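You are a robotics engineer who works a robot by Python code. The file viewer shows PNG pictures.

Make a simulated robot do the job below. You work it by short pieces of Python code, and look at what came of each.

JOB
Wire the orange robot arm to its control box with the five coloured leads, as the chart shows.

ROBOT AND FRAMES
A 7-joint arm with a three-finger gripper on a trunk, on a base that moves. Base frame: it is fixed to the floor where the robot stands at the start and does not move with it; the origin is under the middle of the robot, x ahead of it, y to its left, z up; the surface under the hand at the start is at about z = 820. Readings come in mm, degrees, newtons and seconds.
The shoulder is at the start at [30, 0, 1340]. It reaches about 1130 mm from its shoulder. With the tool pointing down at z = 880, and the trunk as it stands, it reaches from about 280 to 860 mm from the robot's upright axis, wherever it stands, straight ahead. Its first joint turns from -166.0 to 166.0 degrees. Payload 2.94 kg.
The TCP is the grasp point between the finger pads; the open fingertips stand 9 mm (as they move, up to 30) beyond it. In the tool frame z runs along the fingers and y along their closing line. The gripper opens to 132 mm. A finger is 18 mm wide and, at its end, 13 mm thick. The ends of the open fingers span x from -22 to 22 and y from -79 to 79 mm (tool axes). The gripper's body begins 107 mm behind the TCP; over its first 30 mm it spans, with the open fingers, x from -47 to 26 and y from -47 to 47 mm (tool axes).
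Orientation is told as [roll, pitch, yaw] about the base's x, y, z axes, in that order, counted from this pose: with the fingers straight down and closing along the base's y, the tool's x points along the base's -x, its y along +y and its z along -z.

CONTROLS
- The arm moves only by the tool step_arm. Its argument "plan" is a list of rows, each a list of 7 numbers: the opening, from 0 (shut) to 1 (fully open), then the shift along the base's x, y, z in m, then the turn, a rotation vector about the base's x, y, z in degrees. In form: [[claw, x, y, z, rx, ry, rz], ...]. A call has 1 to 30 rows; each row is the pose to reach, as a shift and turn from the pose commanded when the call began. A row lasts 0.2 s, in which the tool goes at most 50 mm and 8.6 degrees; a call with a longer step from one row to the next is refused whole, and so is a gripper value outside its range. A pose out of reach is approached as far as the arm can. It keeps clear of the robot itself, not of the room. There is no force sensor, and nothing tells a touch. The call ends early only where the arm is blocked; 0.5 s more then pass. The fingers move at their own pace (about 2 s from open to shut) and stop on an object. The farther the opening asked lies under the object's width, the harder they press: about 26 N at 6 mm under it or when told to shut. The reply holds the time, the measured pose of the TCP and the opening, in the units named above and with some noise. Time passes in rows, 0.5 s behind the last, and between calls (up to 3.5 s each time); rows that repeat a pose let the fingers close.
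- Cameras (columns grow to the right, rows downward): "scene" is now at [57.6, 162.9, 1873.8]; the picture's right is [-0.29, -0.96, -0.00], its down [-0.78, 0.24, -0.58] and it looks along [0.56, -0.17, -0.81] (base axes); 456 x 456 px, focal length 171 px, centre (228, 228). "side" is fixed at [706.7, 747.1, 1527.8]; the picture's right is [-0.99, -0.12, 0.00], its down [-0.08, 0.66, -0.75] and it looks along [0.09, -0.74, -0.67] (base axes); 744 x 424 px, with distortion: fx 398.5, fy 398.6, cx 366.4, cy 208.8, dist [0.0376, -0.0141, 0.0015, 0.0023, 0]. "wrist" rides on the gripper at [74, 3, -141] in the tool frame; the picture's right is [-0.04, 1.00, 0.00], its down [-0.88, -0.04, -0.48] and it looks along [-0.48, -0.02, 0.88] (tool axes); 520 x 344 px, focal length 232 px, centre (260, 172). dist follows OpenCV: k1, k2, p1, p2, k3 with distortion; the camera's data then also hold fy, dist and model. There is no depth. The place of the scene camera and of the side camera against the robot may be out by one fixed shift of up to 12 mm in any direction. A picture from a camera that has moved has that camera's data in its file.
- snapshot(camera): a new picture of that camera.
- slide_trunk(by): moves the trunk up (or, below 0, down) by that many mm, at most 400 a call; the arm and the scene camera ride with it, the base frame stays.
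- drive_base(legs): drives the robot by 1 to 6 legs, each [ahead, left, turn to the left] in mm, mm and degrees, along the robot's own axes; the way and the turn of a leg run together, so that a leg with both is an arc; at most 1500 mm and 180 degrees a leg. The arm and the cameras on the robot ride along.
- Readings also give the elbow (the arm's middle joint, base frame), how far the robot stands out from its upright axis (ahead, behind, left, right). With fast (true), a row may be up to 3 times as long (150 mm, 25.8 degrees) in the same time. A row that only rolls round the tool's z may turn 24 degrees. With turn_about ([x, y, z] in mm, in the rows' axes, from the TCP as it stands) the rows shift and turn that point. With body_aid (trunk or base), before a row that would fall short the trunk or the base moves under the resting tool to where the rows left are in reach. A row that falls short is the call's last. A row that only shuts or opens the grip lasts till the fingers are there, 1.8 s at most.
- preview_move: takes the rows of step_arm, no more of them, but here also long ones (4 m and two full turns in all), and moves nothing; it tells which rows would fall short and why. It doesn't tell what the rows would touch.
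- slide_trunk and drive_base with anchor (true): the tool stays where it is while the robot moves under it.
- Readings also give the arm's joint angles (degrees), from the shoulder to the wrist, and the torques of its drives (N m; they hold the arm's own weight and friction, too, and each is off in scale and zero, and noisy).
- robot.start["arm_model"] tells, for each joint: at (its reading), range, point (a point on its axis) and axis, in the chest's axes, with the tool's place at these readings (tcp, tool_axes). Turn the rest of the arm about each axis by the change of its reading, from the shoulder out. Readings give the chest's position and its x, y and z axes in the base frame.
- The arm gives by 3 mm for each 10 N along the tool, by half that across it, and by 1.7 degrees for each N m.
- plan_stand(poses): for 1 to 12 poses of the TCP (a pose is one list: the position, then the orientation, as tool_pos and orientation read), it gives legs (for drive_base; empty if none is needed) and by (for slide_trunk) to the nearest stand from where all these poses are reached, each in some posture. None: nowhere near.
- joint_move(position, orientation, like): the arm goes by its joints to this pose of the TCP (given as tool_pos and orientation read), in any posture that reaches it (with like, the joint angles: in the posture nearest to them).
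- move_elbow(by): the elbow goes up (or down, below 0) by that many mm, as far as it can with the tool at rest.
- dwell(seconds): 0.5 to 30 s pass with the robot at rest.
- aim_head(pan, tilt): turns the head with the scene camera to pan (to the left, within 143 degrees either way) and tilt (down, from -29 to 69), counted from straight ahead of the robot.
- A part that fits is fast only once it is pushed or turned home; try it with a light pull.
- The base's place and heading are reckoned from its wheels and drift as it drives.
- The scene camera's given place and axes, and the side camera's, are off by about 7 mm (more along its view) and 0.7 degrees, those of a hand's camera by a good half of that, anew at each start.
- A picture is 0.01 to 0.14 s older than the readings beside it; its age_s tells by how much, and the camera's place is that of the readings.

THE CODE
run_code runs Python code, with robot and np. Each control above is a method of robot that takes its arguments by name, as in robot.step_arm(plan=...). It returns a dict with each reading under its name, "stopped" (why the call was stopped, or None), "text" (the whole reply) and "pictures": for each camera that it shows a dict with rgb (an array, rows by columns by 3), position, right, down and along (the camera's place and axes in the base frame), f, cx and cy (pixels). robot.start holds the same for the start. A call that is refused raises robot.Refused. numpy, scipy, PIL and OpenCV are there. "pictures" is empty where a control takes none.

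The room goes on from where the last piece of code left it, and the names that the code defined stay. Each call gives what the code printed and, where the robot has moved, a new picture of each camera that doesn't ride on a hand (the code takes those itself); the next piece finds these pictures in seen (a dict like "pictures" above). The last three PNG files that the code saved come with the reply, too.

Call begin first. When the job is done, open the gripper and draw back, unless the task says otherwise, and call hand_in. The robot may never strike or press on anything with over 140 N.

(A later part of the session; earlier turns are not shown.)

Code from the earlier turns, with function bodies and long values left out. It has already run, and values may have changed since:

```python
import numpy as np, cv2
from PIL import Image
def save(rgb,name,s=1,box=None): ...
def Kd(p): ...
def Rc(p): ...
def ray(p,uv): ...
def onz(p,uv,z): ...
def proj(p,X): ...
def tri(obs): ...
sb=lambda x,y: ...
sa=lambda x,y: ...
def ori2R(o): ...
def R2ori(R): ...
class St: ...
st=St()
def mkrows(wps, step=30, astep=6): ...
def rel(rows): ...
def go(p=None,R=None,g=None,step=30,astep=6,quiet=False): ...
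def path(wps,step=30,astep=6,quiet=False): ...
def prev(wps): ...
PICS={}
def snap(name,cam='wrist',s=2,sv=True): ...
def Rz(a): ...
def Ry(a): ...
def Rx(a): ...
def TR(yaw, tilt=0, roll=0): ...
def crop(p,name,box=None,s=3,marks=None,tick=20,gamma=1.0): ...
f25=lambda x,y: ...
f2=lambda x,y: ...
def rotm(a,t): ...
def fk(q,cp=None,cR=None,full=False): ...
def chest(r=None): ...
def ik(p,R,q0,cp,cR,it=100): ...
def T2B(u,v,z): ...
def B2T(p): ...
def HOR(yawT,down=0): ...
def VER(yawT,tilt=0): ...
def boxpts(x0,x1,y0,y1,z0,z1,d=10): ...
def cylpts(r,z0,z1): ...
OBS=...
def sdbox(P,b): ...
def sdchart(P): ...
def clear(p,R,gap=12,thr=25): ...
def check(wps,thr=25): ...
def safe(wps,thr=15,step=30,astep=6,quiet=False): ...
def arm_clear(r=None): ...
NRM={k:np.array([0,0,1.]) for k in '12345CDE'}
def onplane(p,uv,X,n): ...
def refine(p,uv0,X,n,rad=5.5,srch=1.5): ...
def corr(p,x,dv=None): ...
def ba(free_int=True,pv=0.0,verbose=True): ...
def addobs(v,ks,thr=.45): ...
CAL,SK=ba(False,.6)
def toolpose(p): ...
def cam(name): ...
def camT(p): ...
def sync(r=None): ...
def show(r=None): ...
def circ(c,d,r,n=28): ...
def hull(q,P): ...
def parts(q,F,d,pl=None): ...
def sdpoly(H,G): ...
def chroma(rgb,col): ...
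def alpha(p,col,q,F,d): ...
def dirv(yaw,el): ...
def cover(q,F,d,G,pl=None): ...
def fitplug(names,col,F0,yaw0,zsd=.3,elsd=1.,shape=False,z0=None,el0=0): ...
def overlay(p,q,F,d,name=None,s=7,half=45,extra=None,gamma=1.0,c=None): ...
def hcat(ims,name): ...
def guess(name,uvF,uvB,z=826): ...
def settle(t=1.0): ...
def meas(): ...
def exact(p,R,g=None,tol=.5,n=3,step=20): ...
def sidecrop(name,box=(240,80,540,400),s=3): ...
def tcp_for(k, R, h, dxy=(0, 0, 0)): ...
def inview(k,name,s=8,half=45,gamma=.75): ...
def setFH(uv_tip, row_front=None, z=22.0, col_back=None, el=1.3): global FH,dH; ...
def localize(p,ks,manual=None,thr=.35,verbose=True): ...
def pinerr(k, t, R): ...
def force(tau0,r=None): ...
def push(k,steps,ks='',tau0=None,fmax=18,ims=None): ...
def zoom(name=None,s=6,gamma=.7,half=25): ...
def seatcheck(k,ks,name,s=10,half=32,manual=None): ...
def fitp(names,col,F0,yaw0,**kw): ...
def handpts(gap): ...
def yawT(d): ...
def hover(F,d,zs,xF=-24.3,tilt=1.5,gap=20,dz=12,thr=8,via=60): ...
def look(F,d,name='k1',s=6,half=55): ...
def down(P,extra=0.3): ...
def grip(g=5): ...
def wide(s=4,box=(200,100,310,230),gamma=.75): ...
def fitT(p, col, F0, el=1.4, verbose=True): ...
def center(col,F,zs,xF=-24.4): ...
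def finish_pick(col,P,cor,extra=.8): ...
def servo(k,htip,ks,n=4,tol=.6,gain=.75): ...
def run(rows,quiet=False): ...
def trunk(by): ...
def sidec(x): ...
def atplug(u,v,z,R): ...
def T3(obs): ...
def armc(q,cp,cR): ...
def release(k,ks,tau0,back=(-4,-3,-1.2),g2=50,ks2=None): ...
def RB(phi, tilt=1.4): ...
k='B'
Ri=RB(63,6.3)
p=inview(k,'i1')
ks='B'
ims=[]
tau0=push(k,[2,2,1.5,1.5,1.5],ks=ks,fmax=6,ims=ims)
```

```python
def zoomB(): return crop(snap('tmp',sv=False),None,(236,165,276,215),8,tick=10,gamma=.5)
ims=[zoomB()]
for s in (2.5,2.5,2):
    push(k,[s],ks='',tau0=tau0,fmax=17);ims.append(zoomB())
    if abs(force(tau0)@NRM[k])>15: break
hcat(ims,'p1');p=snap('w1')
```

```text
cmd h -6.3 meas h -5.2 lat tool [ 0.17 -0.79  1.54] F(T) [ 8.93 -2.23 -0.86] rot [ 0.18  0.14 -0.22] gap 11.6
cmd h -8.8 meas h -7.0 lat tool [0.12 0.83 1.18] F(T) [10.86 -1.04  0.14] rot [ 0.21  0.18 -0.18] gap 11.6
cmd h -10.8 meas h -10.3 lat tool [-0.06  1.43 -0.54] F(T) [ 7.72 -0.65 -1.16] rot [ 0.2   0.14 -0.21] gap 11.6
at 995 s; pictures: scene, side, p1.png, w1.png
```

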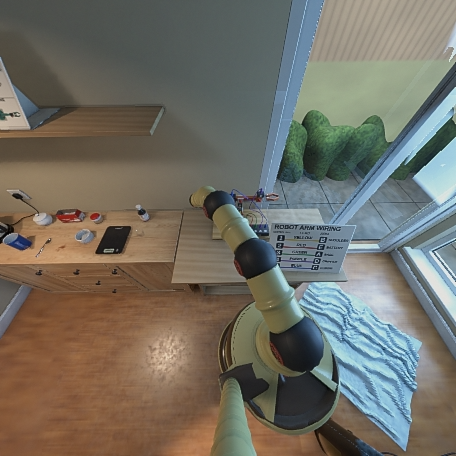

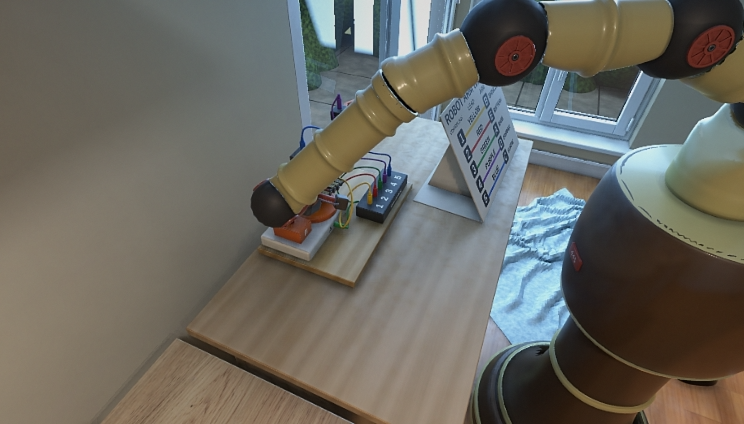

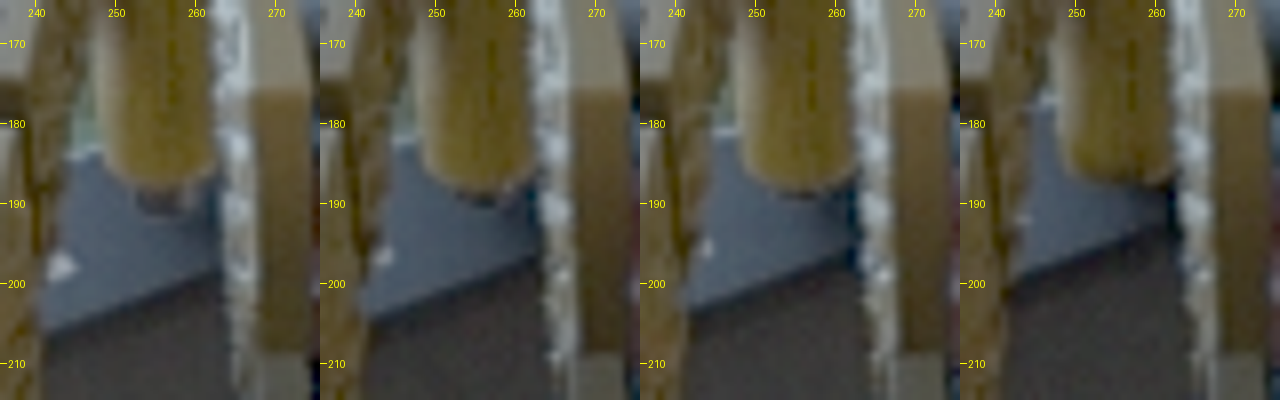

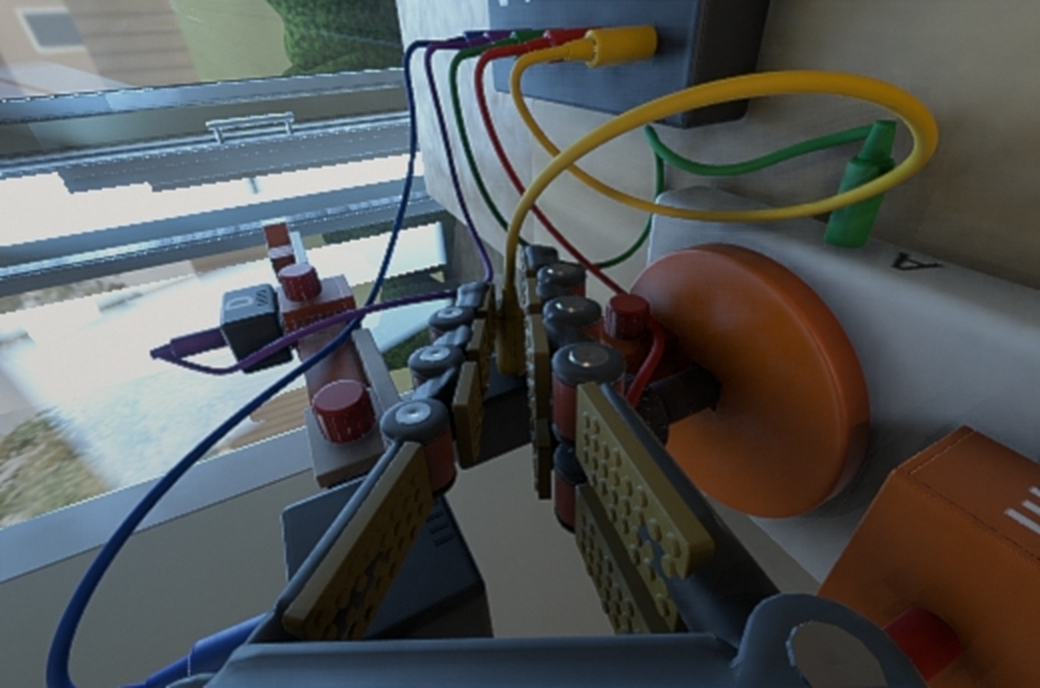

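```python
ims=[]
for s in (1.5,1.5,1.5,1.5):
    push(k,[s],ks='',tau0=tau0,fmax=17);ims.append(zoomB())
    if abs(force(tau0)@NRM[k])>15: break
hcat(ims,'p1')
```

```text
cmd h -12.3 meas h -9.7 lat tool [0.13 0.76 1.23] F(T) [12.05 -1.25 -1.21] rot [ 0.19  0.32 -0.16] gap 11.6
cmd h -13.8 meas h -9.9 lat tool [0.01 0.41 0.14] F(T) [15.34 -0.31 -1.31] rot [ 0.29  0.54 -0.24] gap 11.6
at 997 s; pictures: scene, side, p1.png
```

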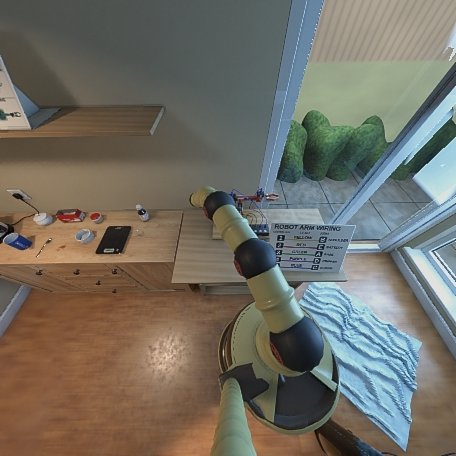

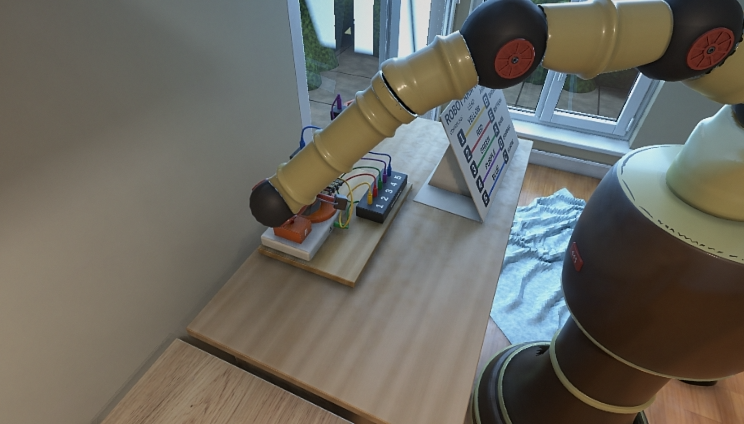

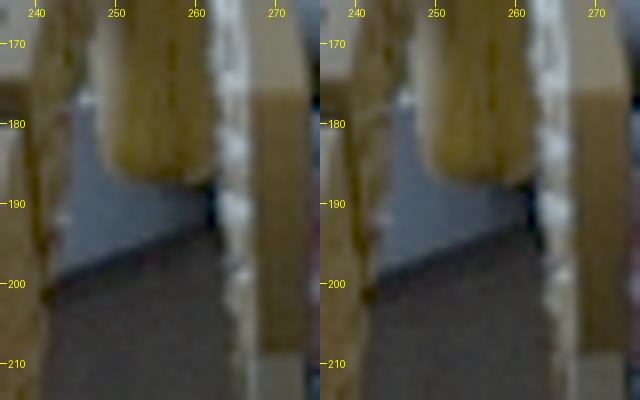

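```python
push(k,[-3,-2.5,-1.2,-1],ks='',tau0=tau0,fmax=30);im0=zoomB()
go(st.p-NRM[k]*1.2,quiet=True);go(g=19/132,quiet=True);settle(1.5)
go(st.p+NRM[k]*3-st.R[:,2]*28,step=8,quiet=True)
go(st.p-st.R[:,2]*15+NRM[k]*8,g=34/132,step=8,quiet=True);settle(1.5)
p,q=seatcheck(k,'','i1');save(p['rgb'],'i1f.png',2);im0.save('p1.png')
```

```text
cmd h -10.8 meas h -9.8 lat tool [0.14 0.76 1.28] F(T) [ 8.12 -0.81 -2.99] rot [0.21 0.16 0.  ] gap 11.6
cmd h -8.3 meas h -9.8 lat tool [ 0.07 -0.43  0.57] F(T) [-1.48 -1.13 -2.12] rot [ 0.2  -0.32 -0.04] gap 11.6
cmd h -7.1 meas h -9.9 lat tool [-0.04  0.61 -0.33] F(T) [-6.67  0.76  1.33] rot [ 0.13 -0.44 -0.01] gap 11.6
cmd h -6.1 meas h -8.7 lat tool [ 0.05 -0.31  0.44] F(T) [-7.94  1.02  2.01] rot [ 0.09 -0.34 -0.08] gap 11.6
loc {} dT [0. 0. 0.] res None
at 1008 s; pictures: scene, side, i1.png, i1f.png, p1.png
```

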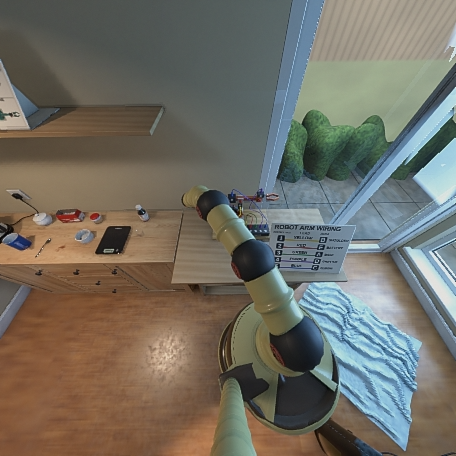

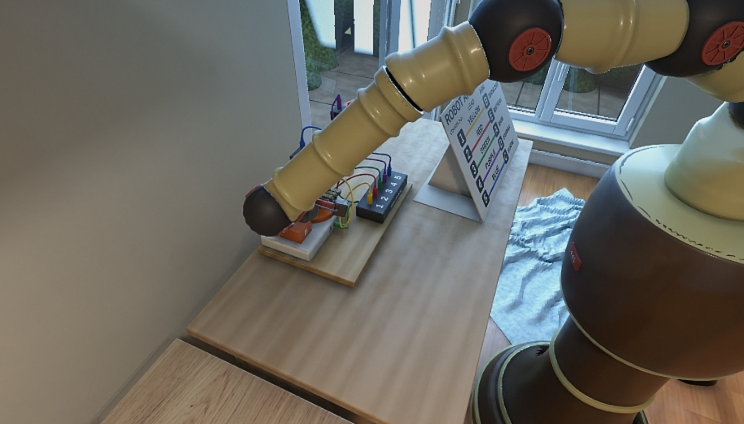

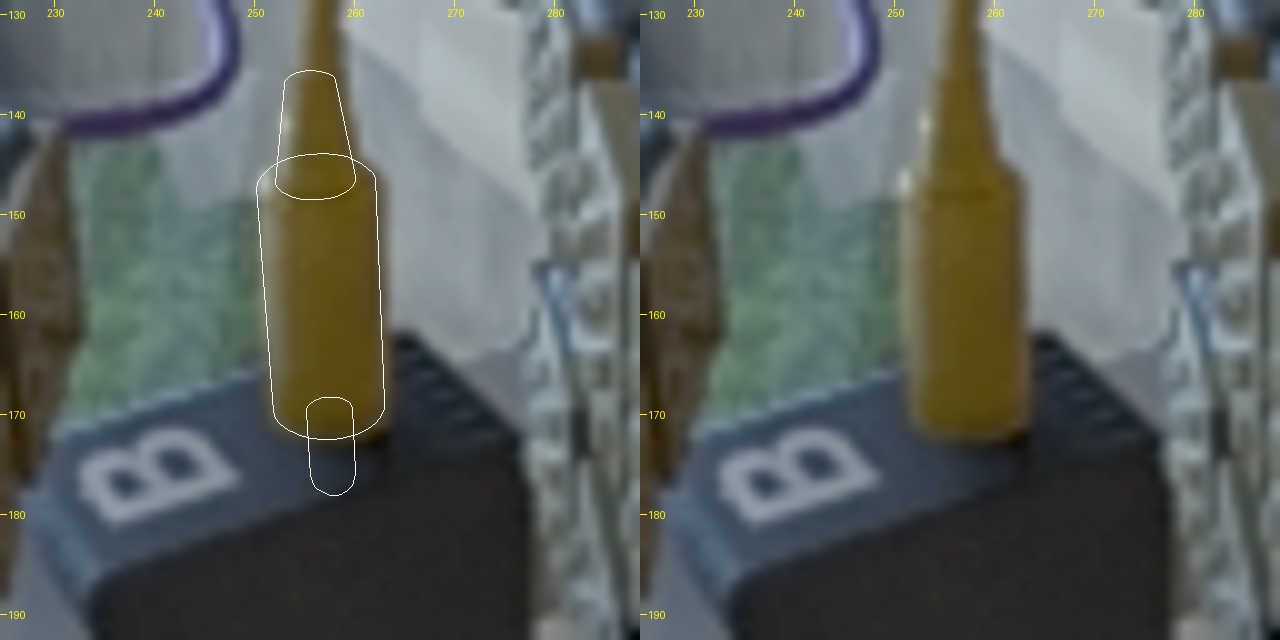

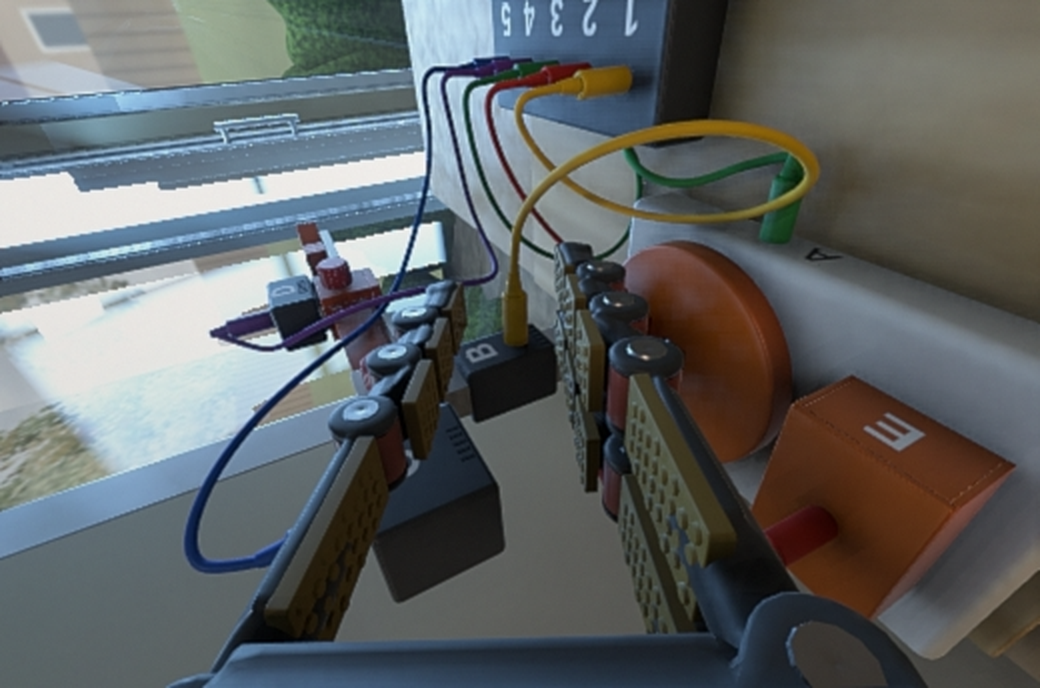

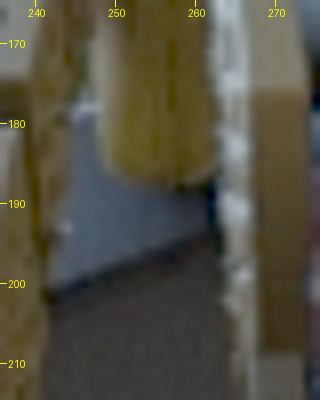

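```python
from scipy.ndimage import map_coordinates,gaussian_filter1d
def prof(img,c,r0,r1):
    rr=np.arange(r0,r1,.1);return rr,np.mean([map_coordinates(img,[rr,np.full_like(rr,c+d)],order=1) for d in (-.5,0,.5)],0)
def edge(img,c,r0,r1):
    rr,v=prof(img,c,r0,r1);g=np.gradient(gaussian_filter1d(v,6));return rr[np.argmin(g)]
def hit(q,uv,u):
    o,v=ray(q,uv);o=B2T(o);v=B2T(v);return o+v*(u-o[0])/v[0]
for n,cols,(e0,sl),c0,rf in (('w1',(245,247,249,251,253),(199.8,-.42),255.7,187.4),('i1',(243,246,249,252,255),(183.,-.33),257.3,172.5)):
    p=PICS[n];q=cam(p);L=p['rgb'].astype(float).mean(2);Rr=p['rgb'].astype(float)[...,:2].mean(2)
    E=[(c,edge(L,c,e0+sl*(c-cols[0])-3,e0+sl*(c-cols[0])+3)) for c in cols]
    W=np.array([hit(q,e,868.83) for e in E]);print(n,np.round(E,1).tolist(),'edge v',W[:,1].round(2))
    rb=edge(Rr,c0,rf-3,rf+3);dv=W[:,1].mean()
    b,_,_=parts(q,SK['B']+T2B(0,dv-281,0)-T2B(0,0,0),-NRM['B']);b1,_,_=parts(q,SK['B']+T2B(-1,dv-281,0)-T2B(0,0,0),-NRM['B'])
    print('  front row seen',rb.round(2),'model',b[:,1].max().round(2),'px per mm out',(b1[:,1].max()-b[:,1].max()).round(2))
```

```text
w1 [[245.0, 197.9], [247.0, 197.4], [249.0, 196.5], [251.0, 195.8], [253.0, 195.1]] edge v [282.25 282.44 282.32 282.3  282.39]
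  front row seen 185.6 model 186.74 px per mm out -1.01
i1 [[243.0, 183.2], [246.0, 182.0], [249.0, 181.1], [252.0, 179.9], [255.0, 179.0]] edge v [281.14 280.91 281.08 280.84 281.01]
  front row seen 172.4 model 172.53 px per mm out -0.84
at 1008 s; pictures: none, as the robot has not moved
```

```python
safe([(T2B(815,385,1020),None,None),(T2B(760,450,1060),RB(50,6.3),None),(T2B(700,460,1080),VER(0),None)],quiet=True,step=15,astep=5,thr=10);show()
safe([(T2B(670,480,1080),VER(70),None),(T2B(660,490,1080),VER(135),None)],quiet=True,step=20);show()
safe([(T2B(670,450,1060),HOR(-45,45),132/132),(T2B(700,370,985),HOR(-28,8),132/132)],quiet=True,step=20);settle(2);show()
p=snap('f1',s=2.5);sidecrop('s1',(240,80,440,290),5)
```

```text
t 1012.6 T [ 701.2   459.01 1080.08] errT [ 1.2  -0.99  0.08] rot [-0.22 -0.28 -0.12] gap 33.7 q [-10  26  21  84   0  49  27]
t 1018.2 T [ 660.02  489.52 1080.14] errT [ 0.02 -0.48  0.14] rot [-0.11  0.37  0.17] gap 33.7 q [ -14   23   23   87    0   48 -105]
t 1023.7 T [699.51 369.65 985.36] errT [-0.49 -0.35  0.36] rot [ 0.2   0.22 -0.04] gap 132.0 q [ -27   34   52   85 -107   79   -8]
at 1024 s; pictures: scene, side, f1.png, s1.png
```

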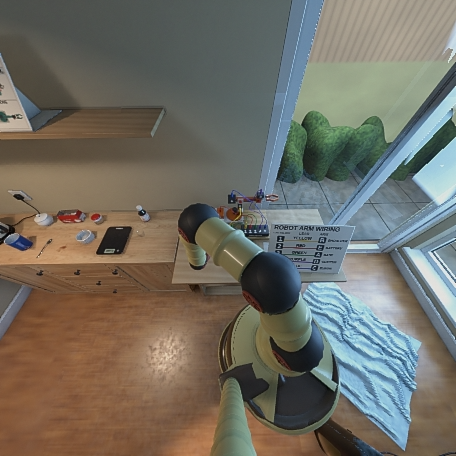

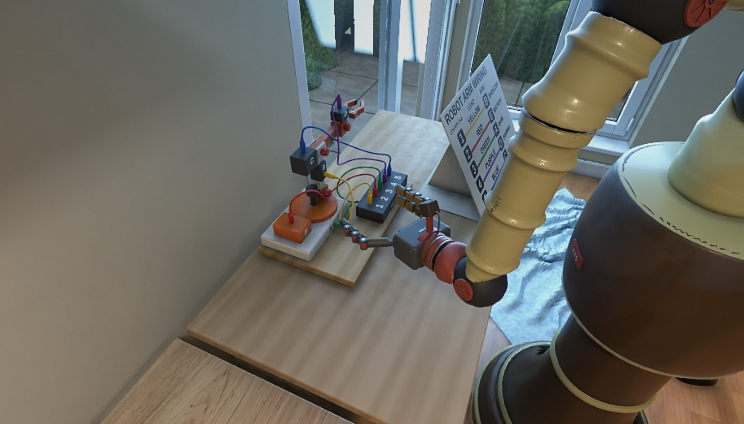

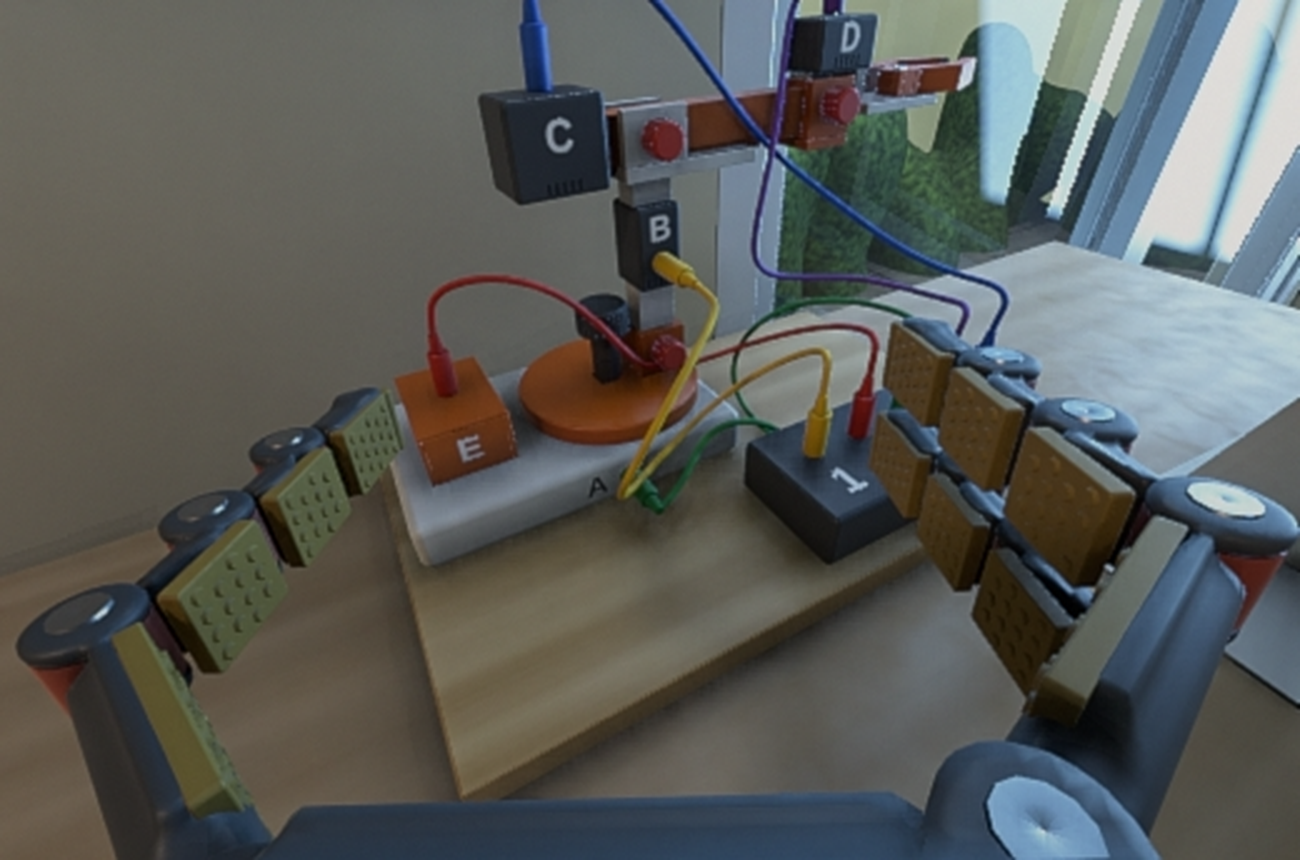

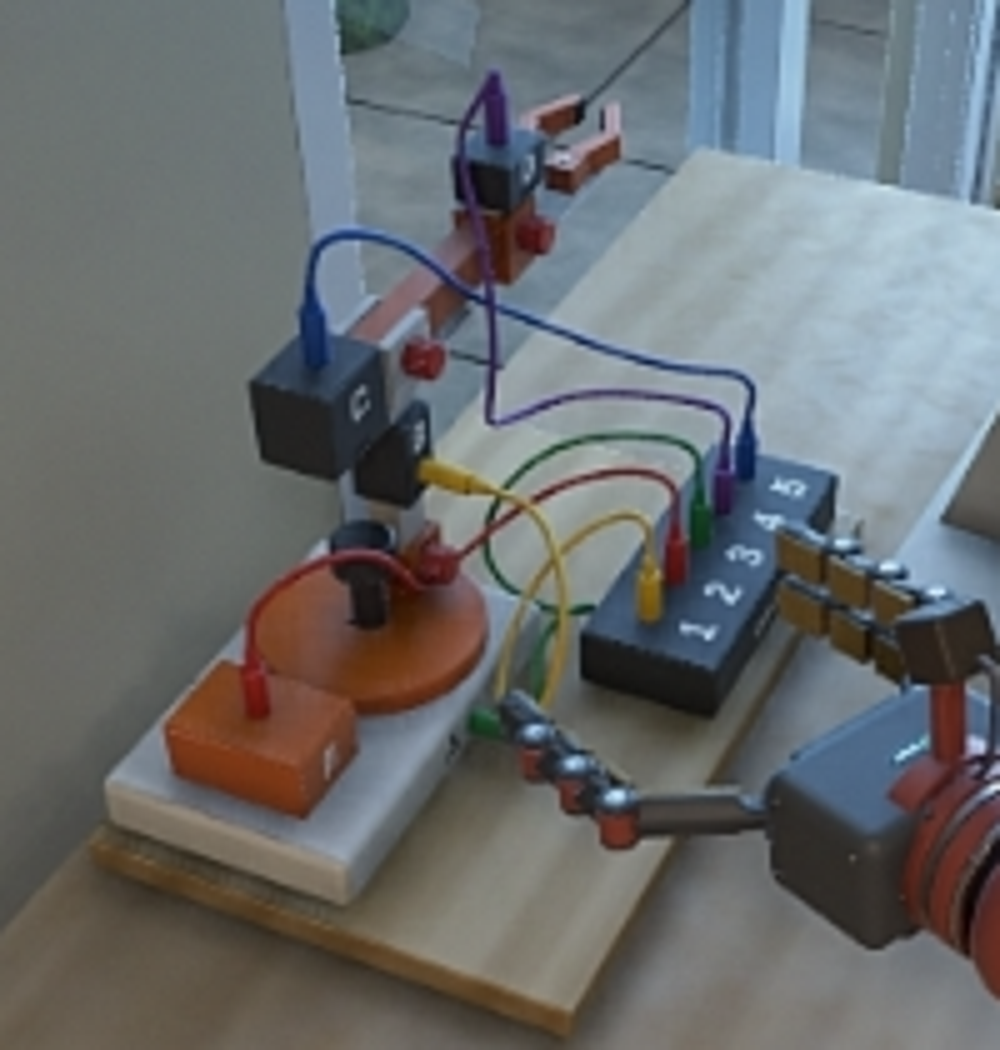

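```python
safe([(T2B(690,350,975),HOR(-28,3),15/132)],quiet=True,step=15);settle(2.5);p=snap('f2',s=2.5)
safe([(T2B(690,370,1070),HOR(-22,0),15/132)],quiet=True,step=15);settle(1.5);p=snap('f3',sv=False)
def tile(n,k):
    q=cam(n);c=proj(q,SK[k]+NRM[k]*14);return overlay(PICS[n],q,SK[k],-NRM[k],None,s=7,half=20,gamma=.7,c=c)
rows=[[('f1','1'),('f1','2'),('f2','3'),('f2','4'),('f2','5')],[('f2','A'),('f1','B'),('f3','C'),('f3','D'),('f1','E')]]
M=Image.new('RGB',(1400,560))
for i,r in enumerate(rows):
    for j,(n,kk) in enumerate(r): M.paste(tile(n,kk),(280*j,280*i))
M.save('all.png')
crop(snap('sc','scene',sv=False),'chart',(265,215,365,285),10,tick=0)
```

```text
at 1031 s; pictures: scene, side, f2.png, all.png, chart.png
```

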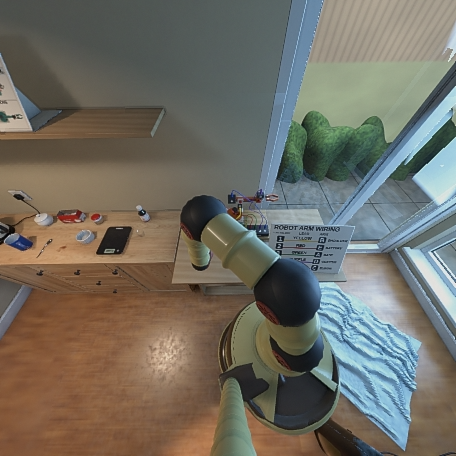

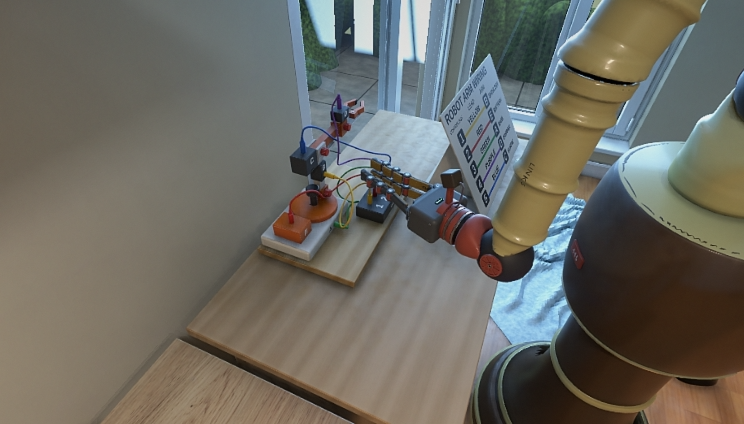

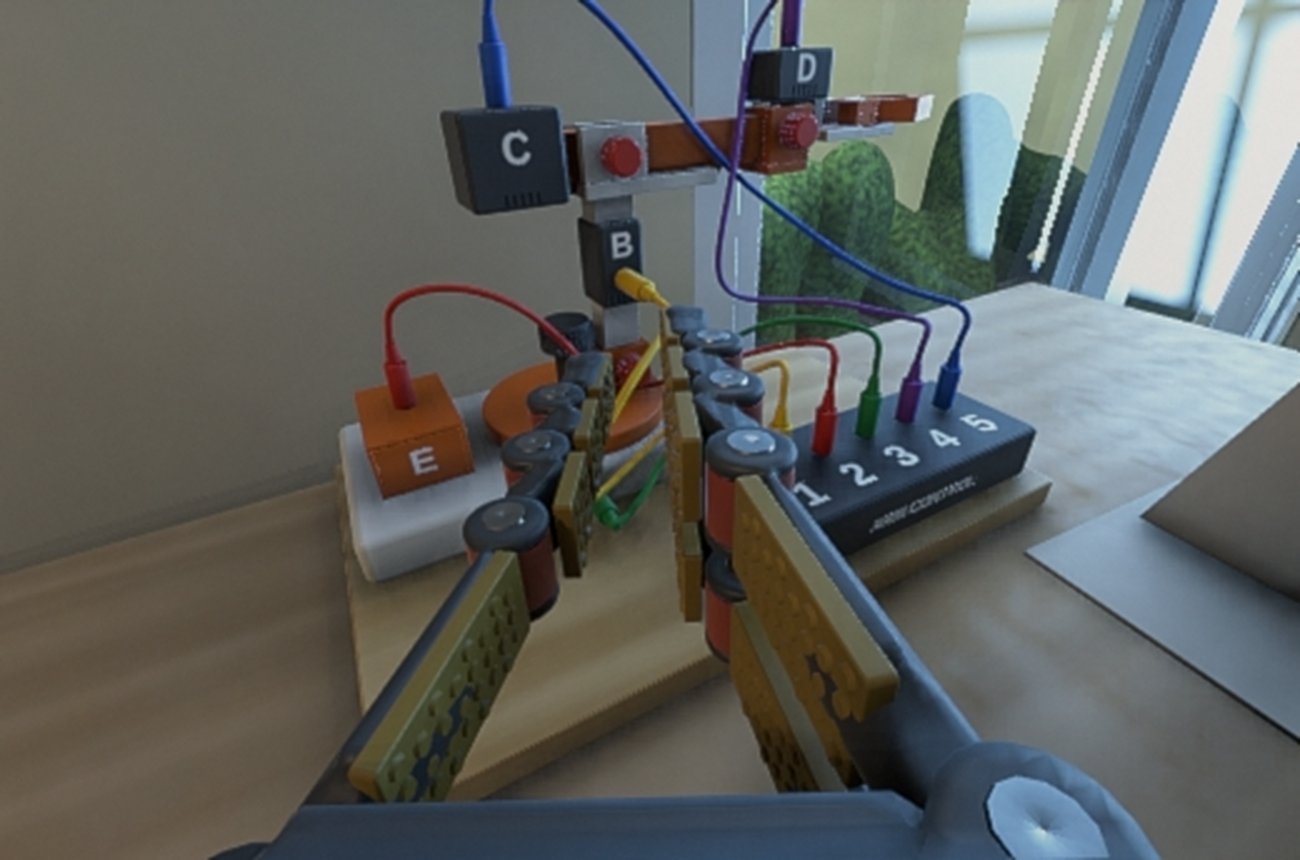

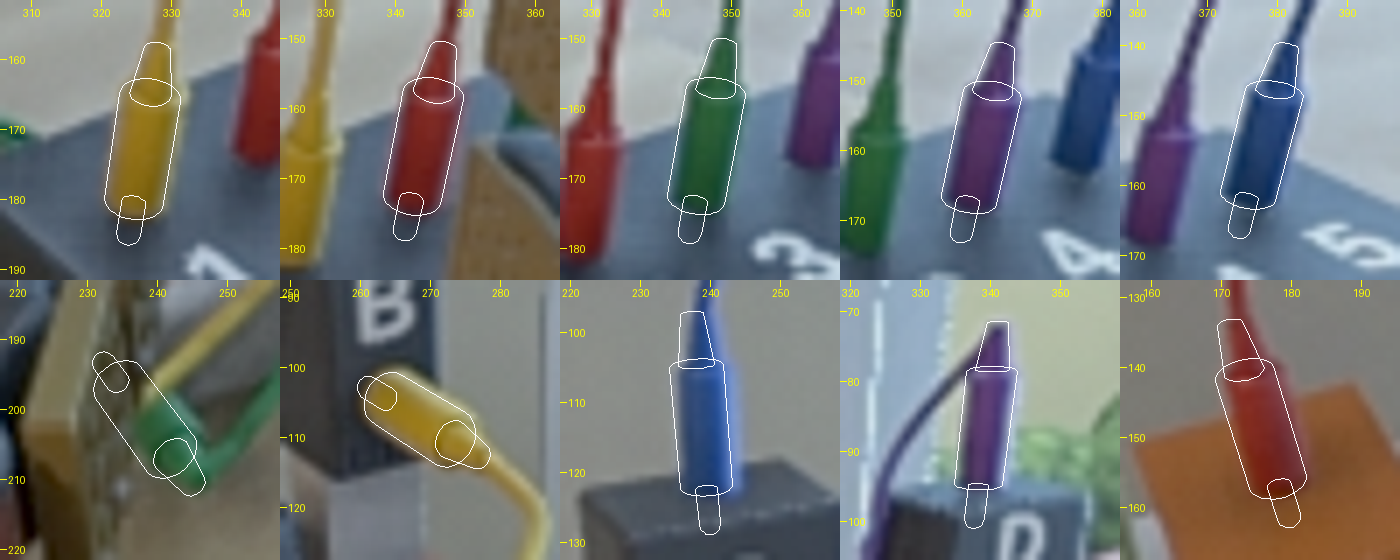

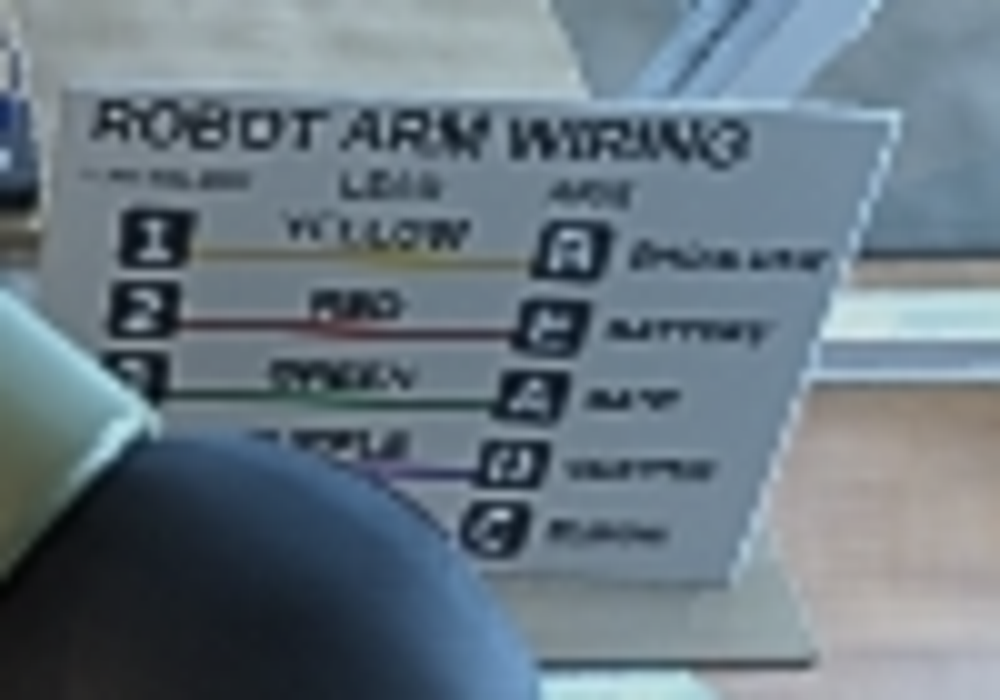

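```python
hcat([overlay(PICS[n],cam(n),SK['A'],-NRM['A'],None,s=8,half=35,gamma=.7) for n in ('i1','w1')],'A')
safe([(T2B(640,450,1130),HOR(-35,20),132/132),(T2B(600,470,1150),HOR(-40,40),132/132)],quiet=True,step=20);settle(5);show()
sidecrop('s1',(240,80,440,290),5);p=snap('f4',s=2)
```

```text
t 1039.3 T [ 600.83  469.11 1151.12] errT [ 0.83 -0.89  1.12] rot [-0.03  0.06  0.24] gap 131.5 q [-37  10  34  96 -60  62 -46]
at 1039 s; pictures: scene, side, A.png, s1.png, f4.png
```

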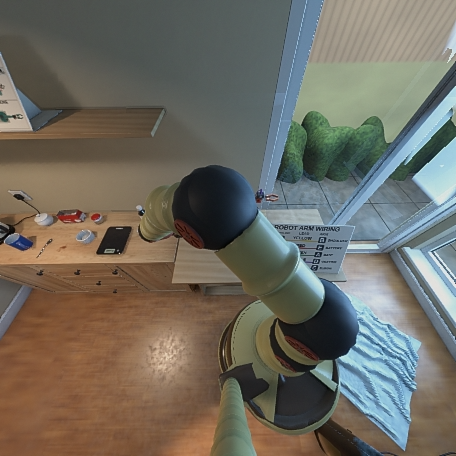

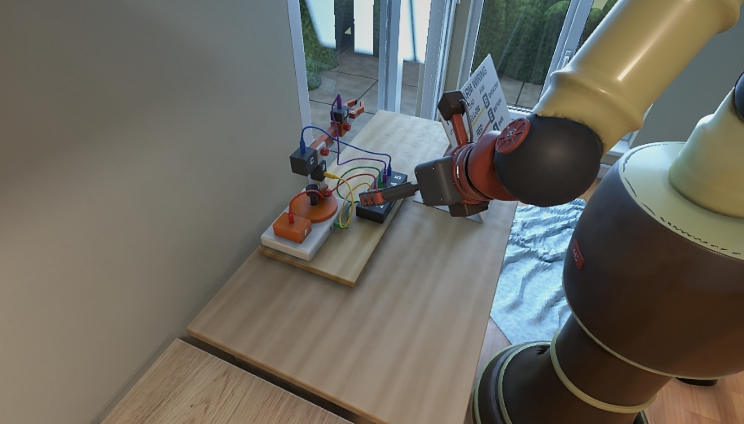

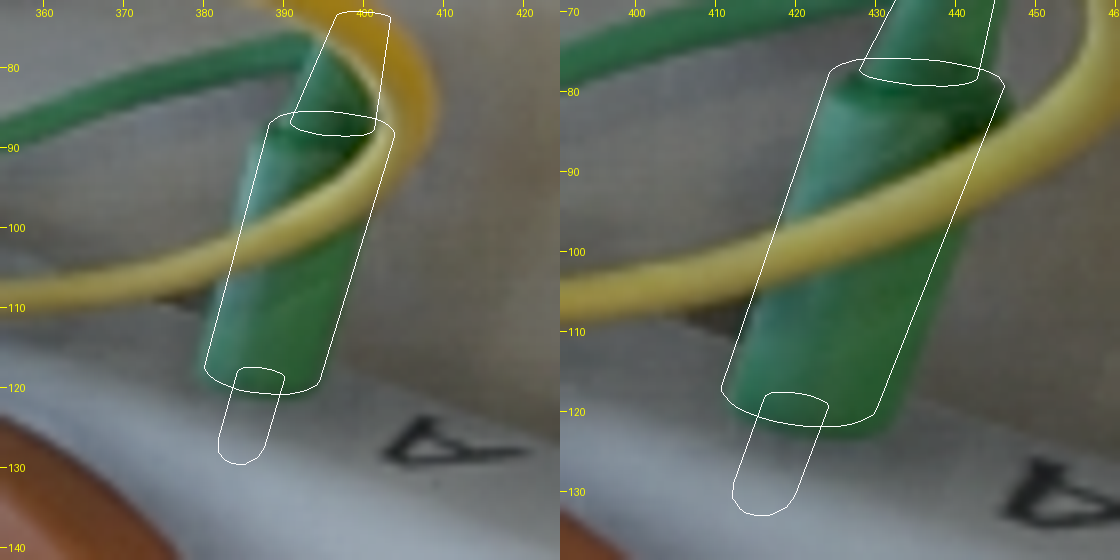

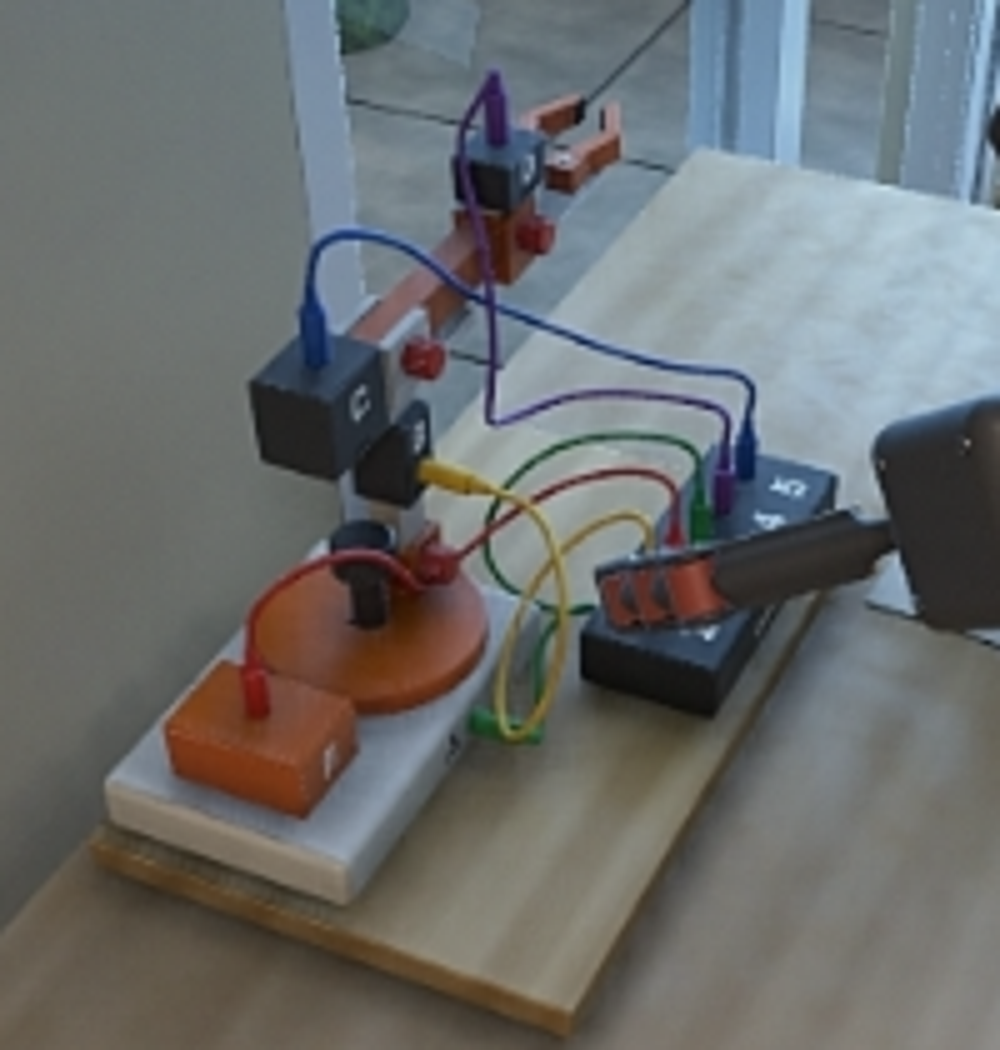

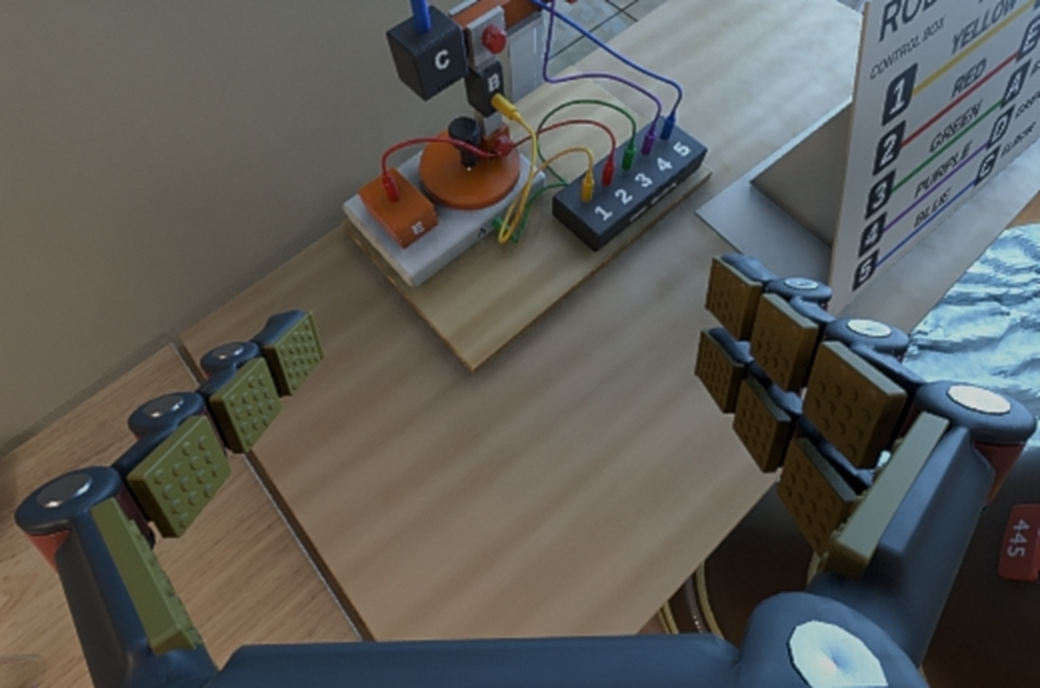

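Request:
hand_in()

```text
Handed in.
```

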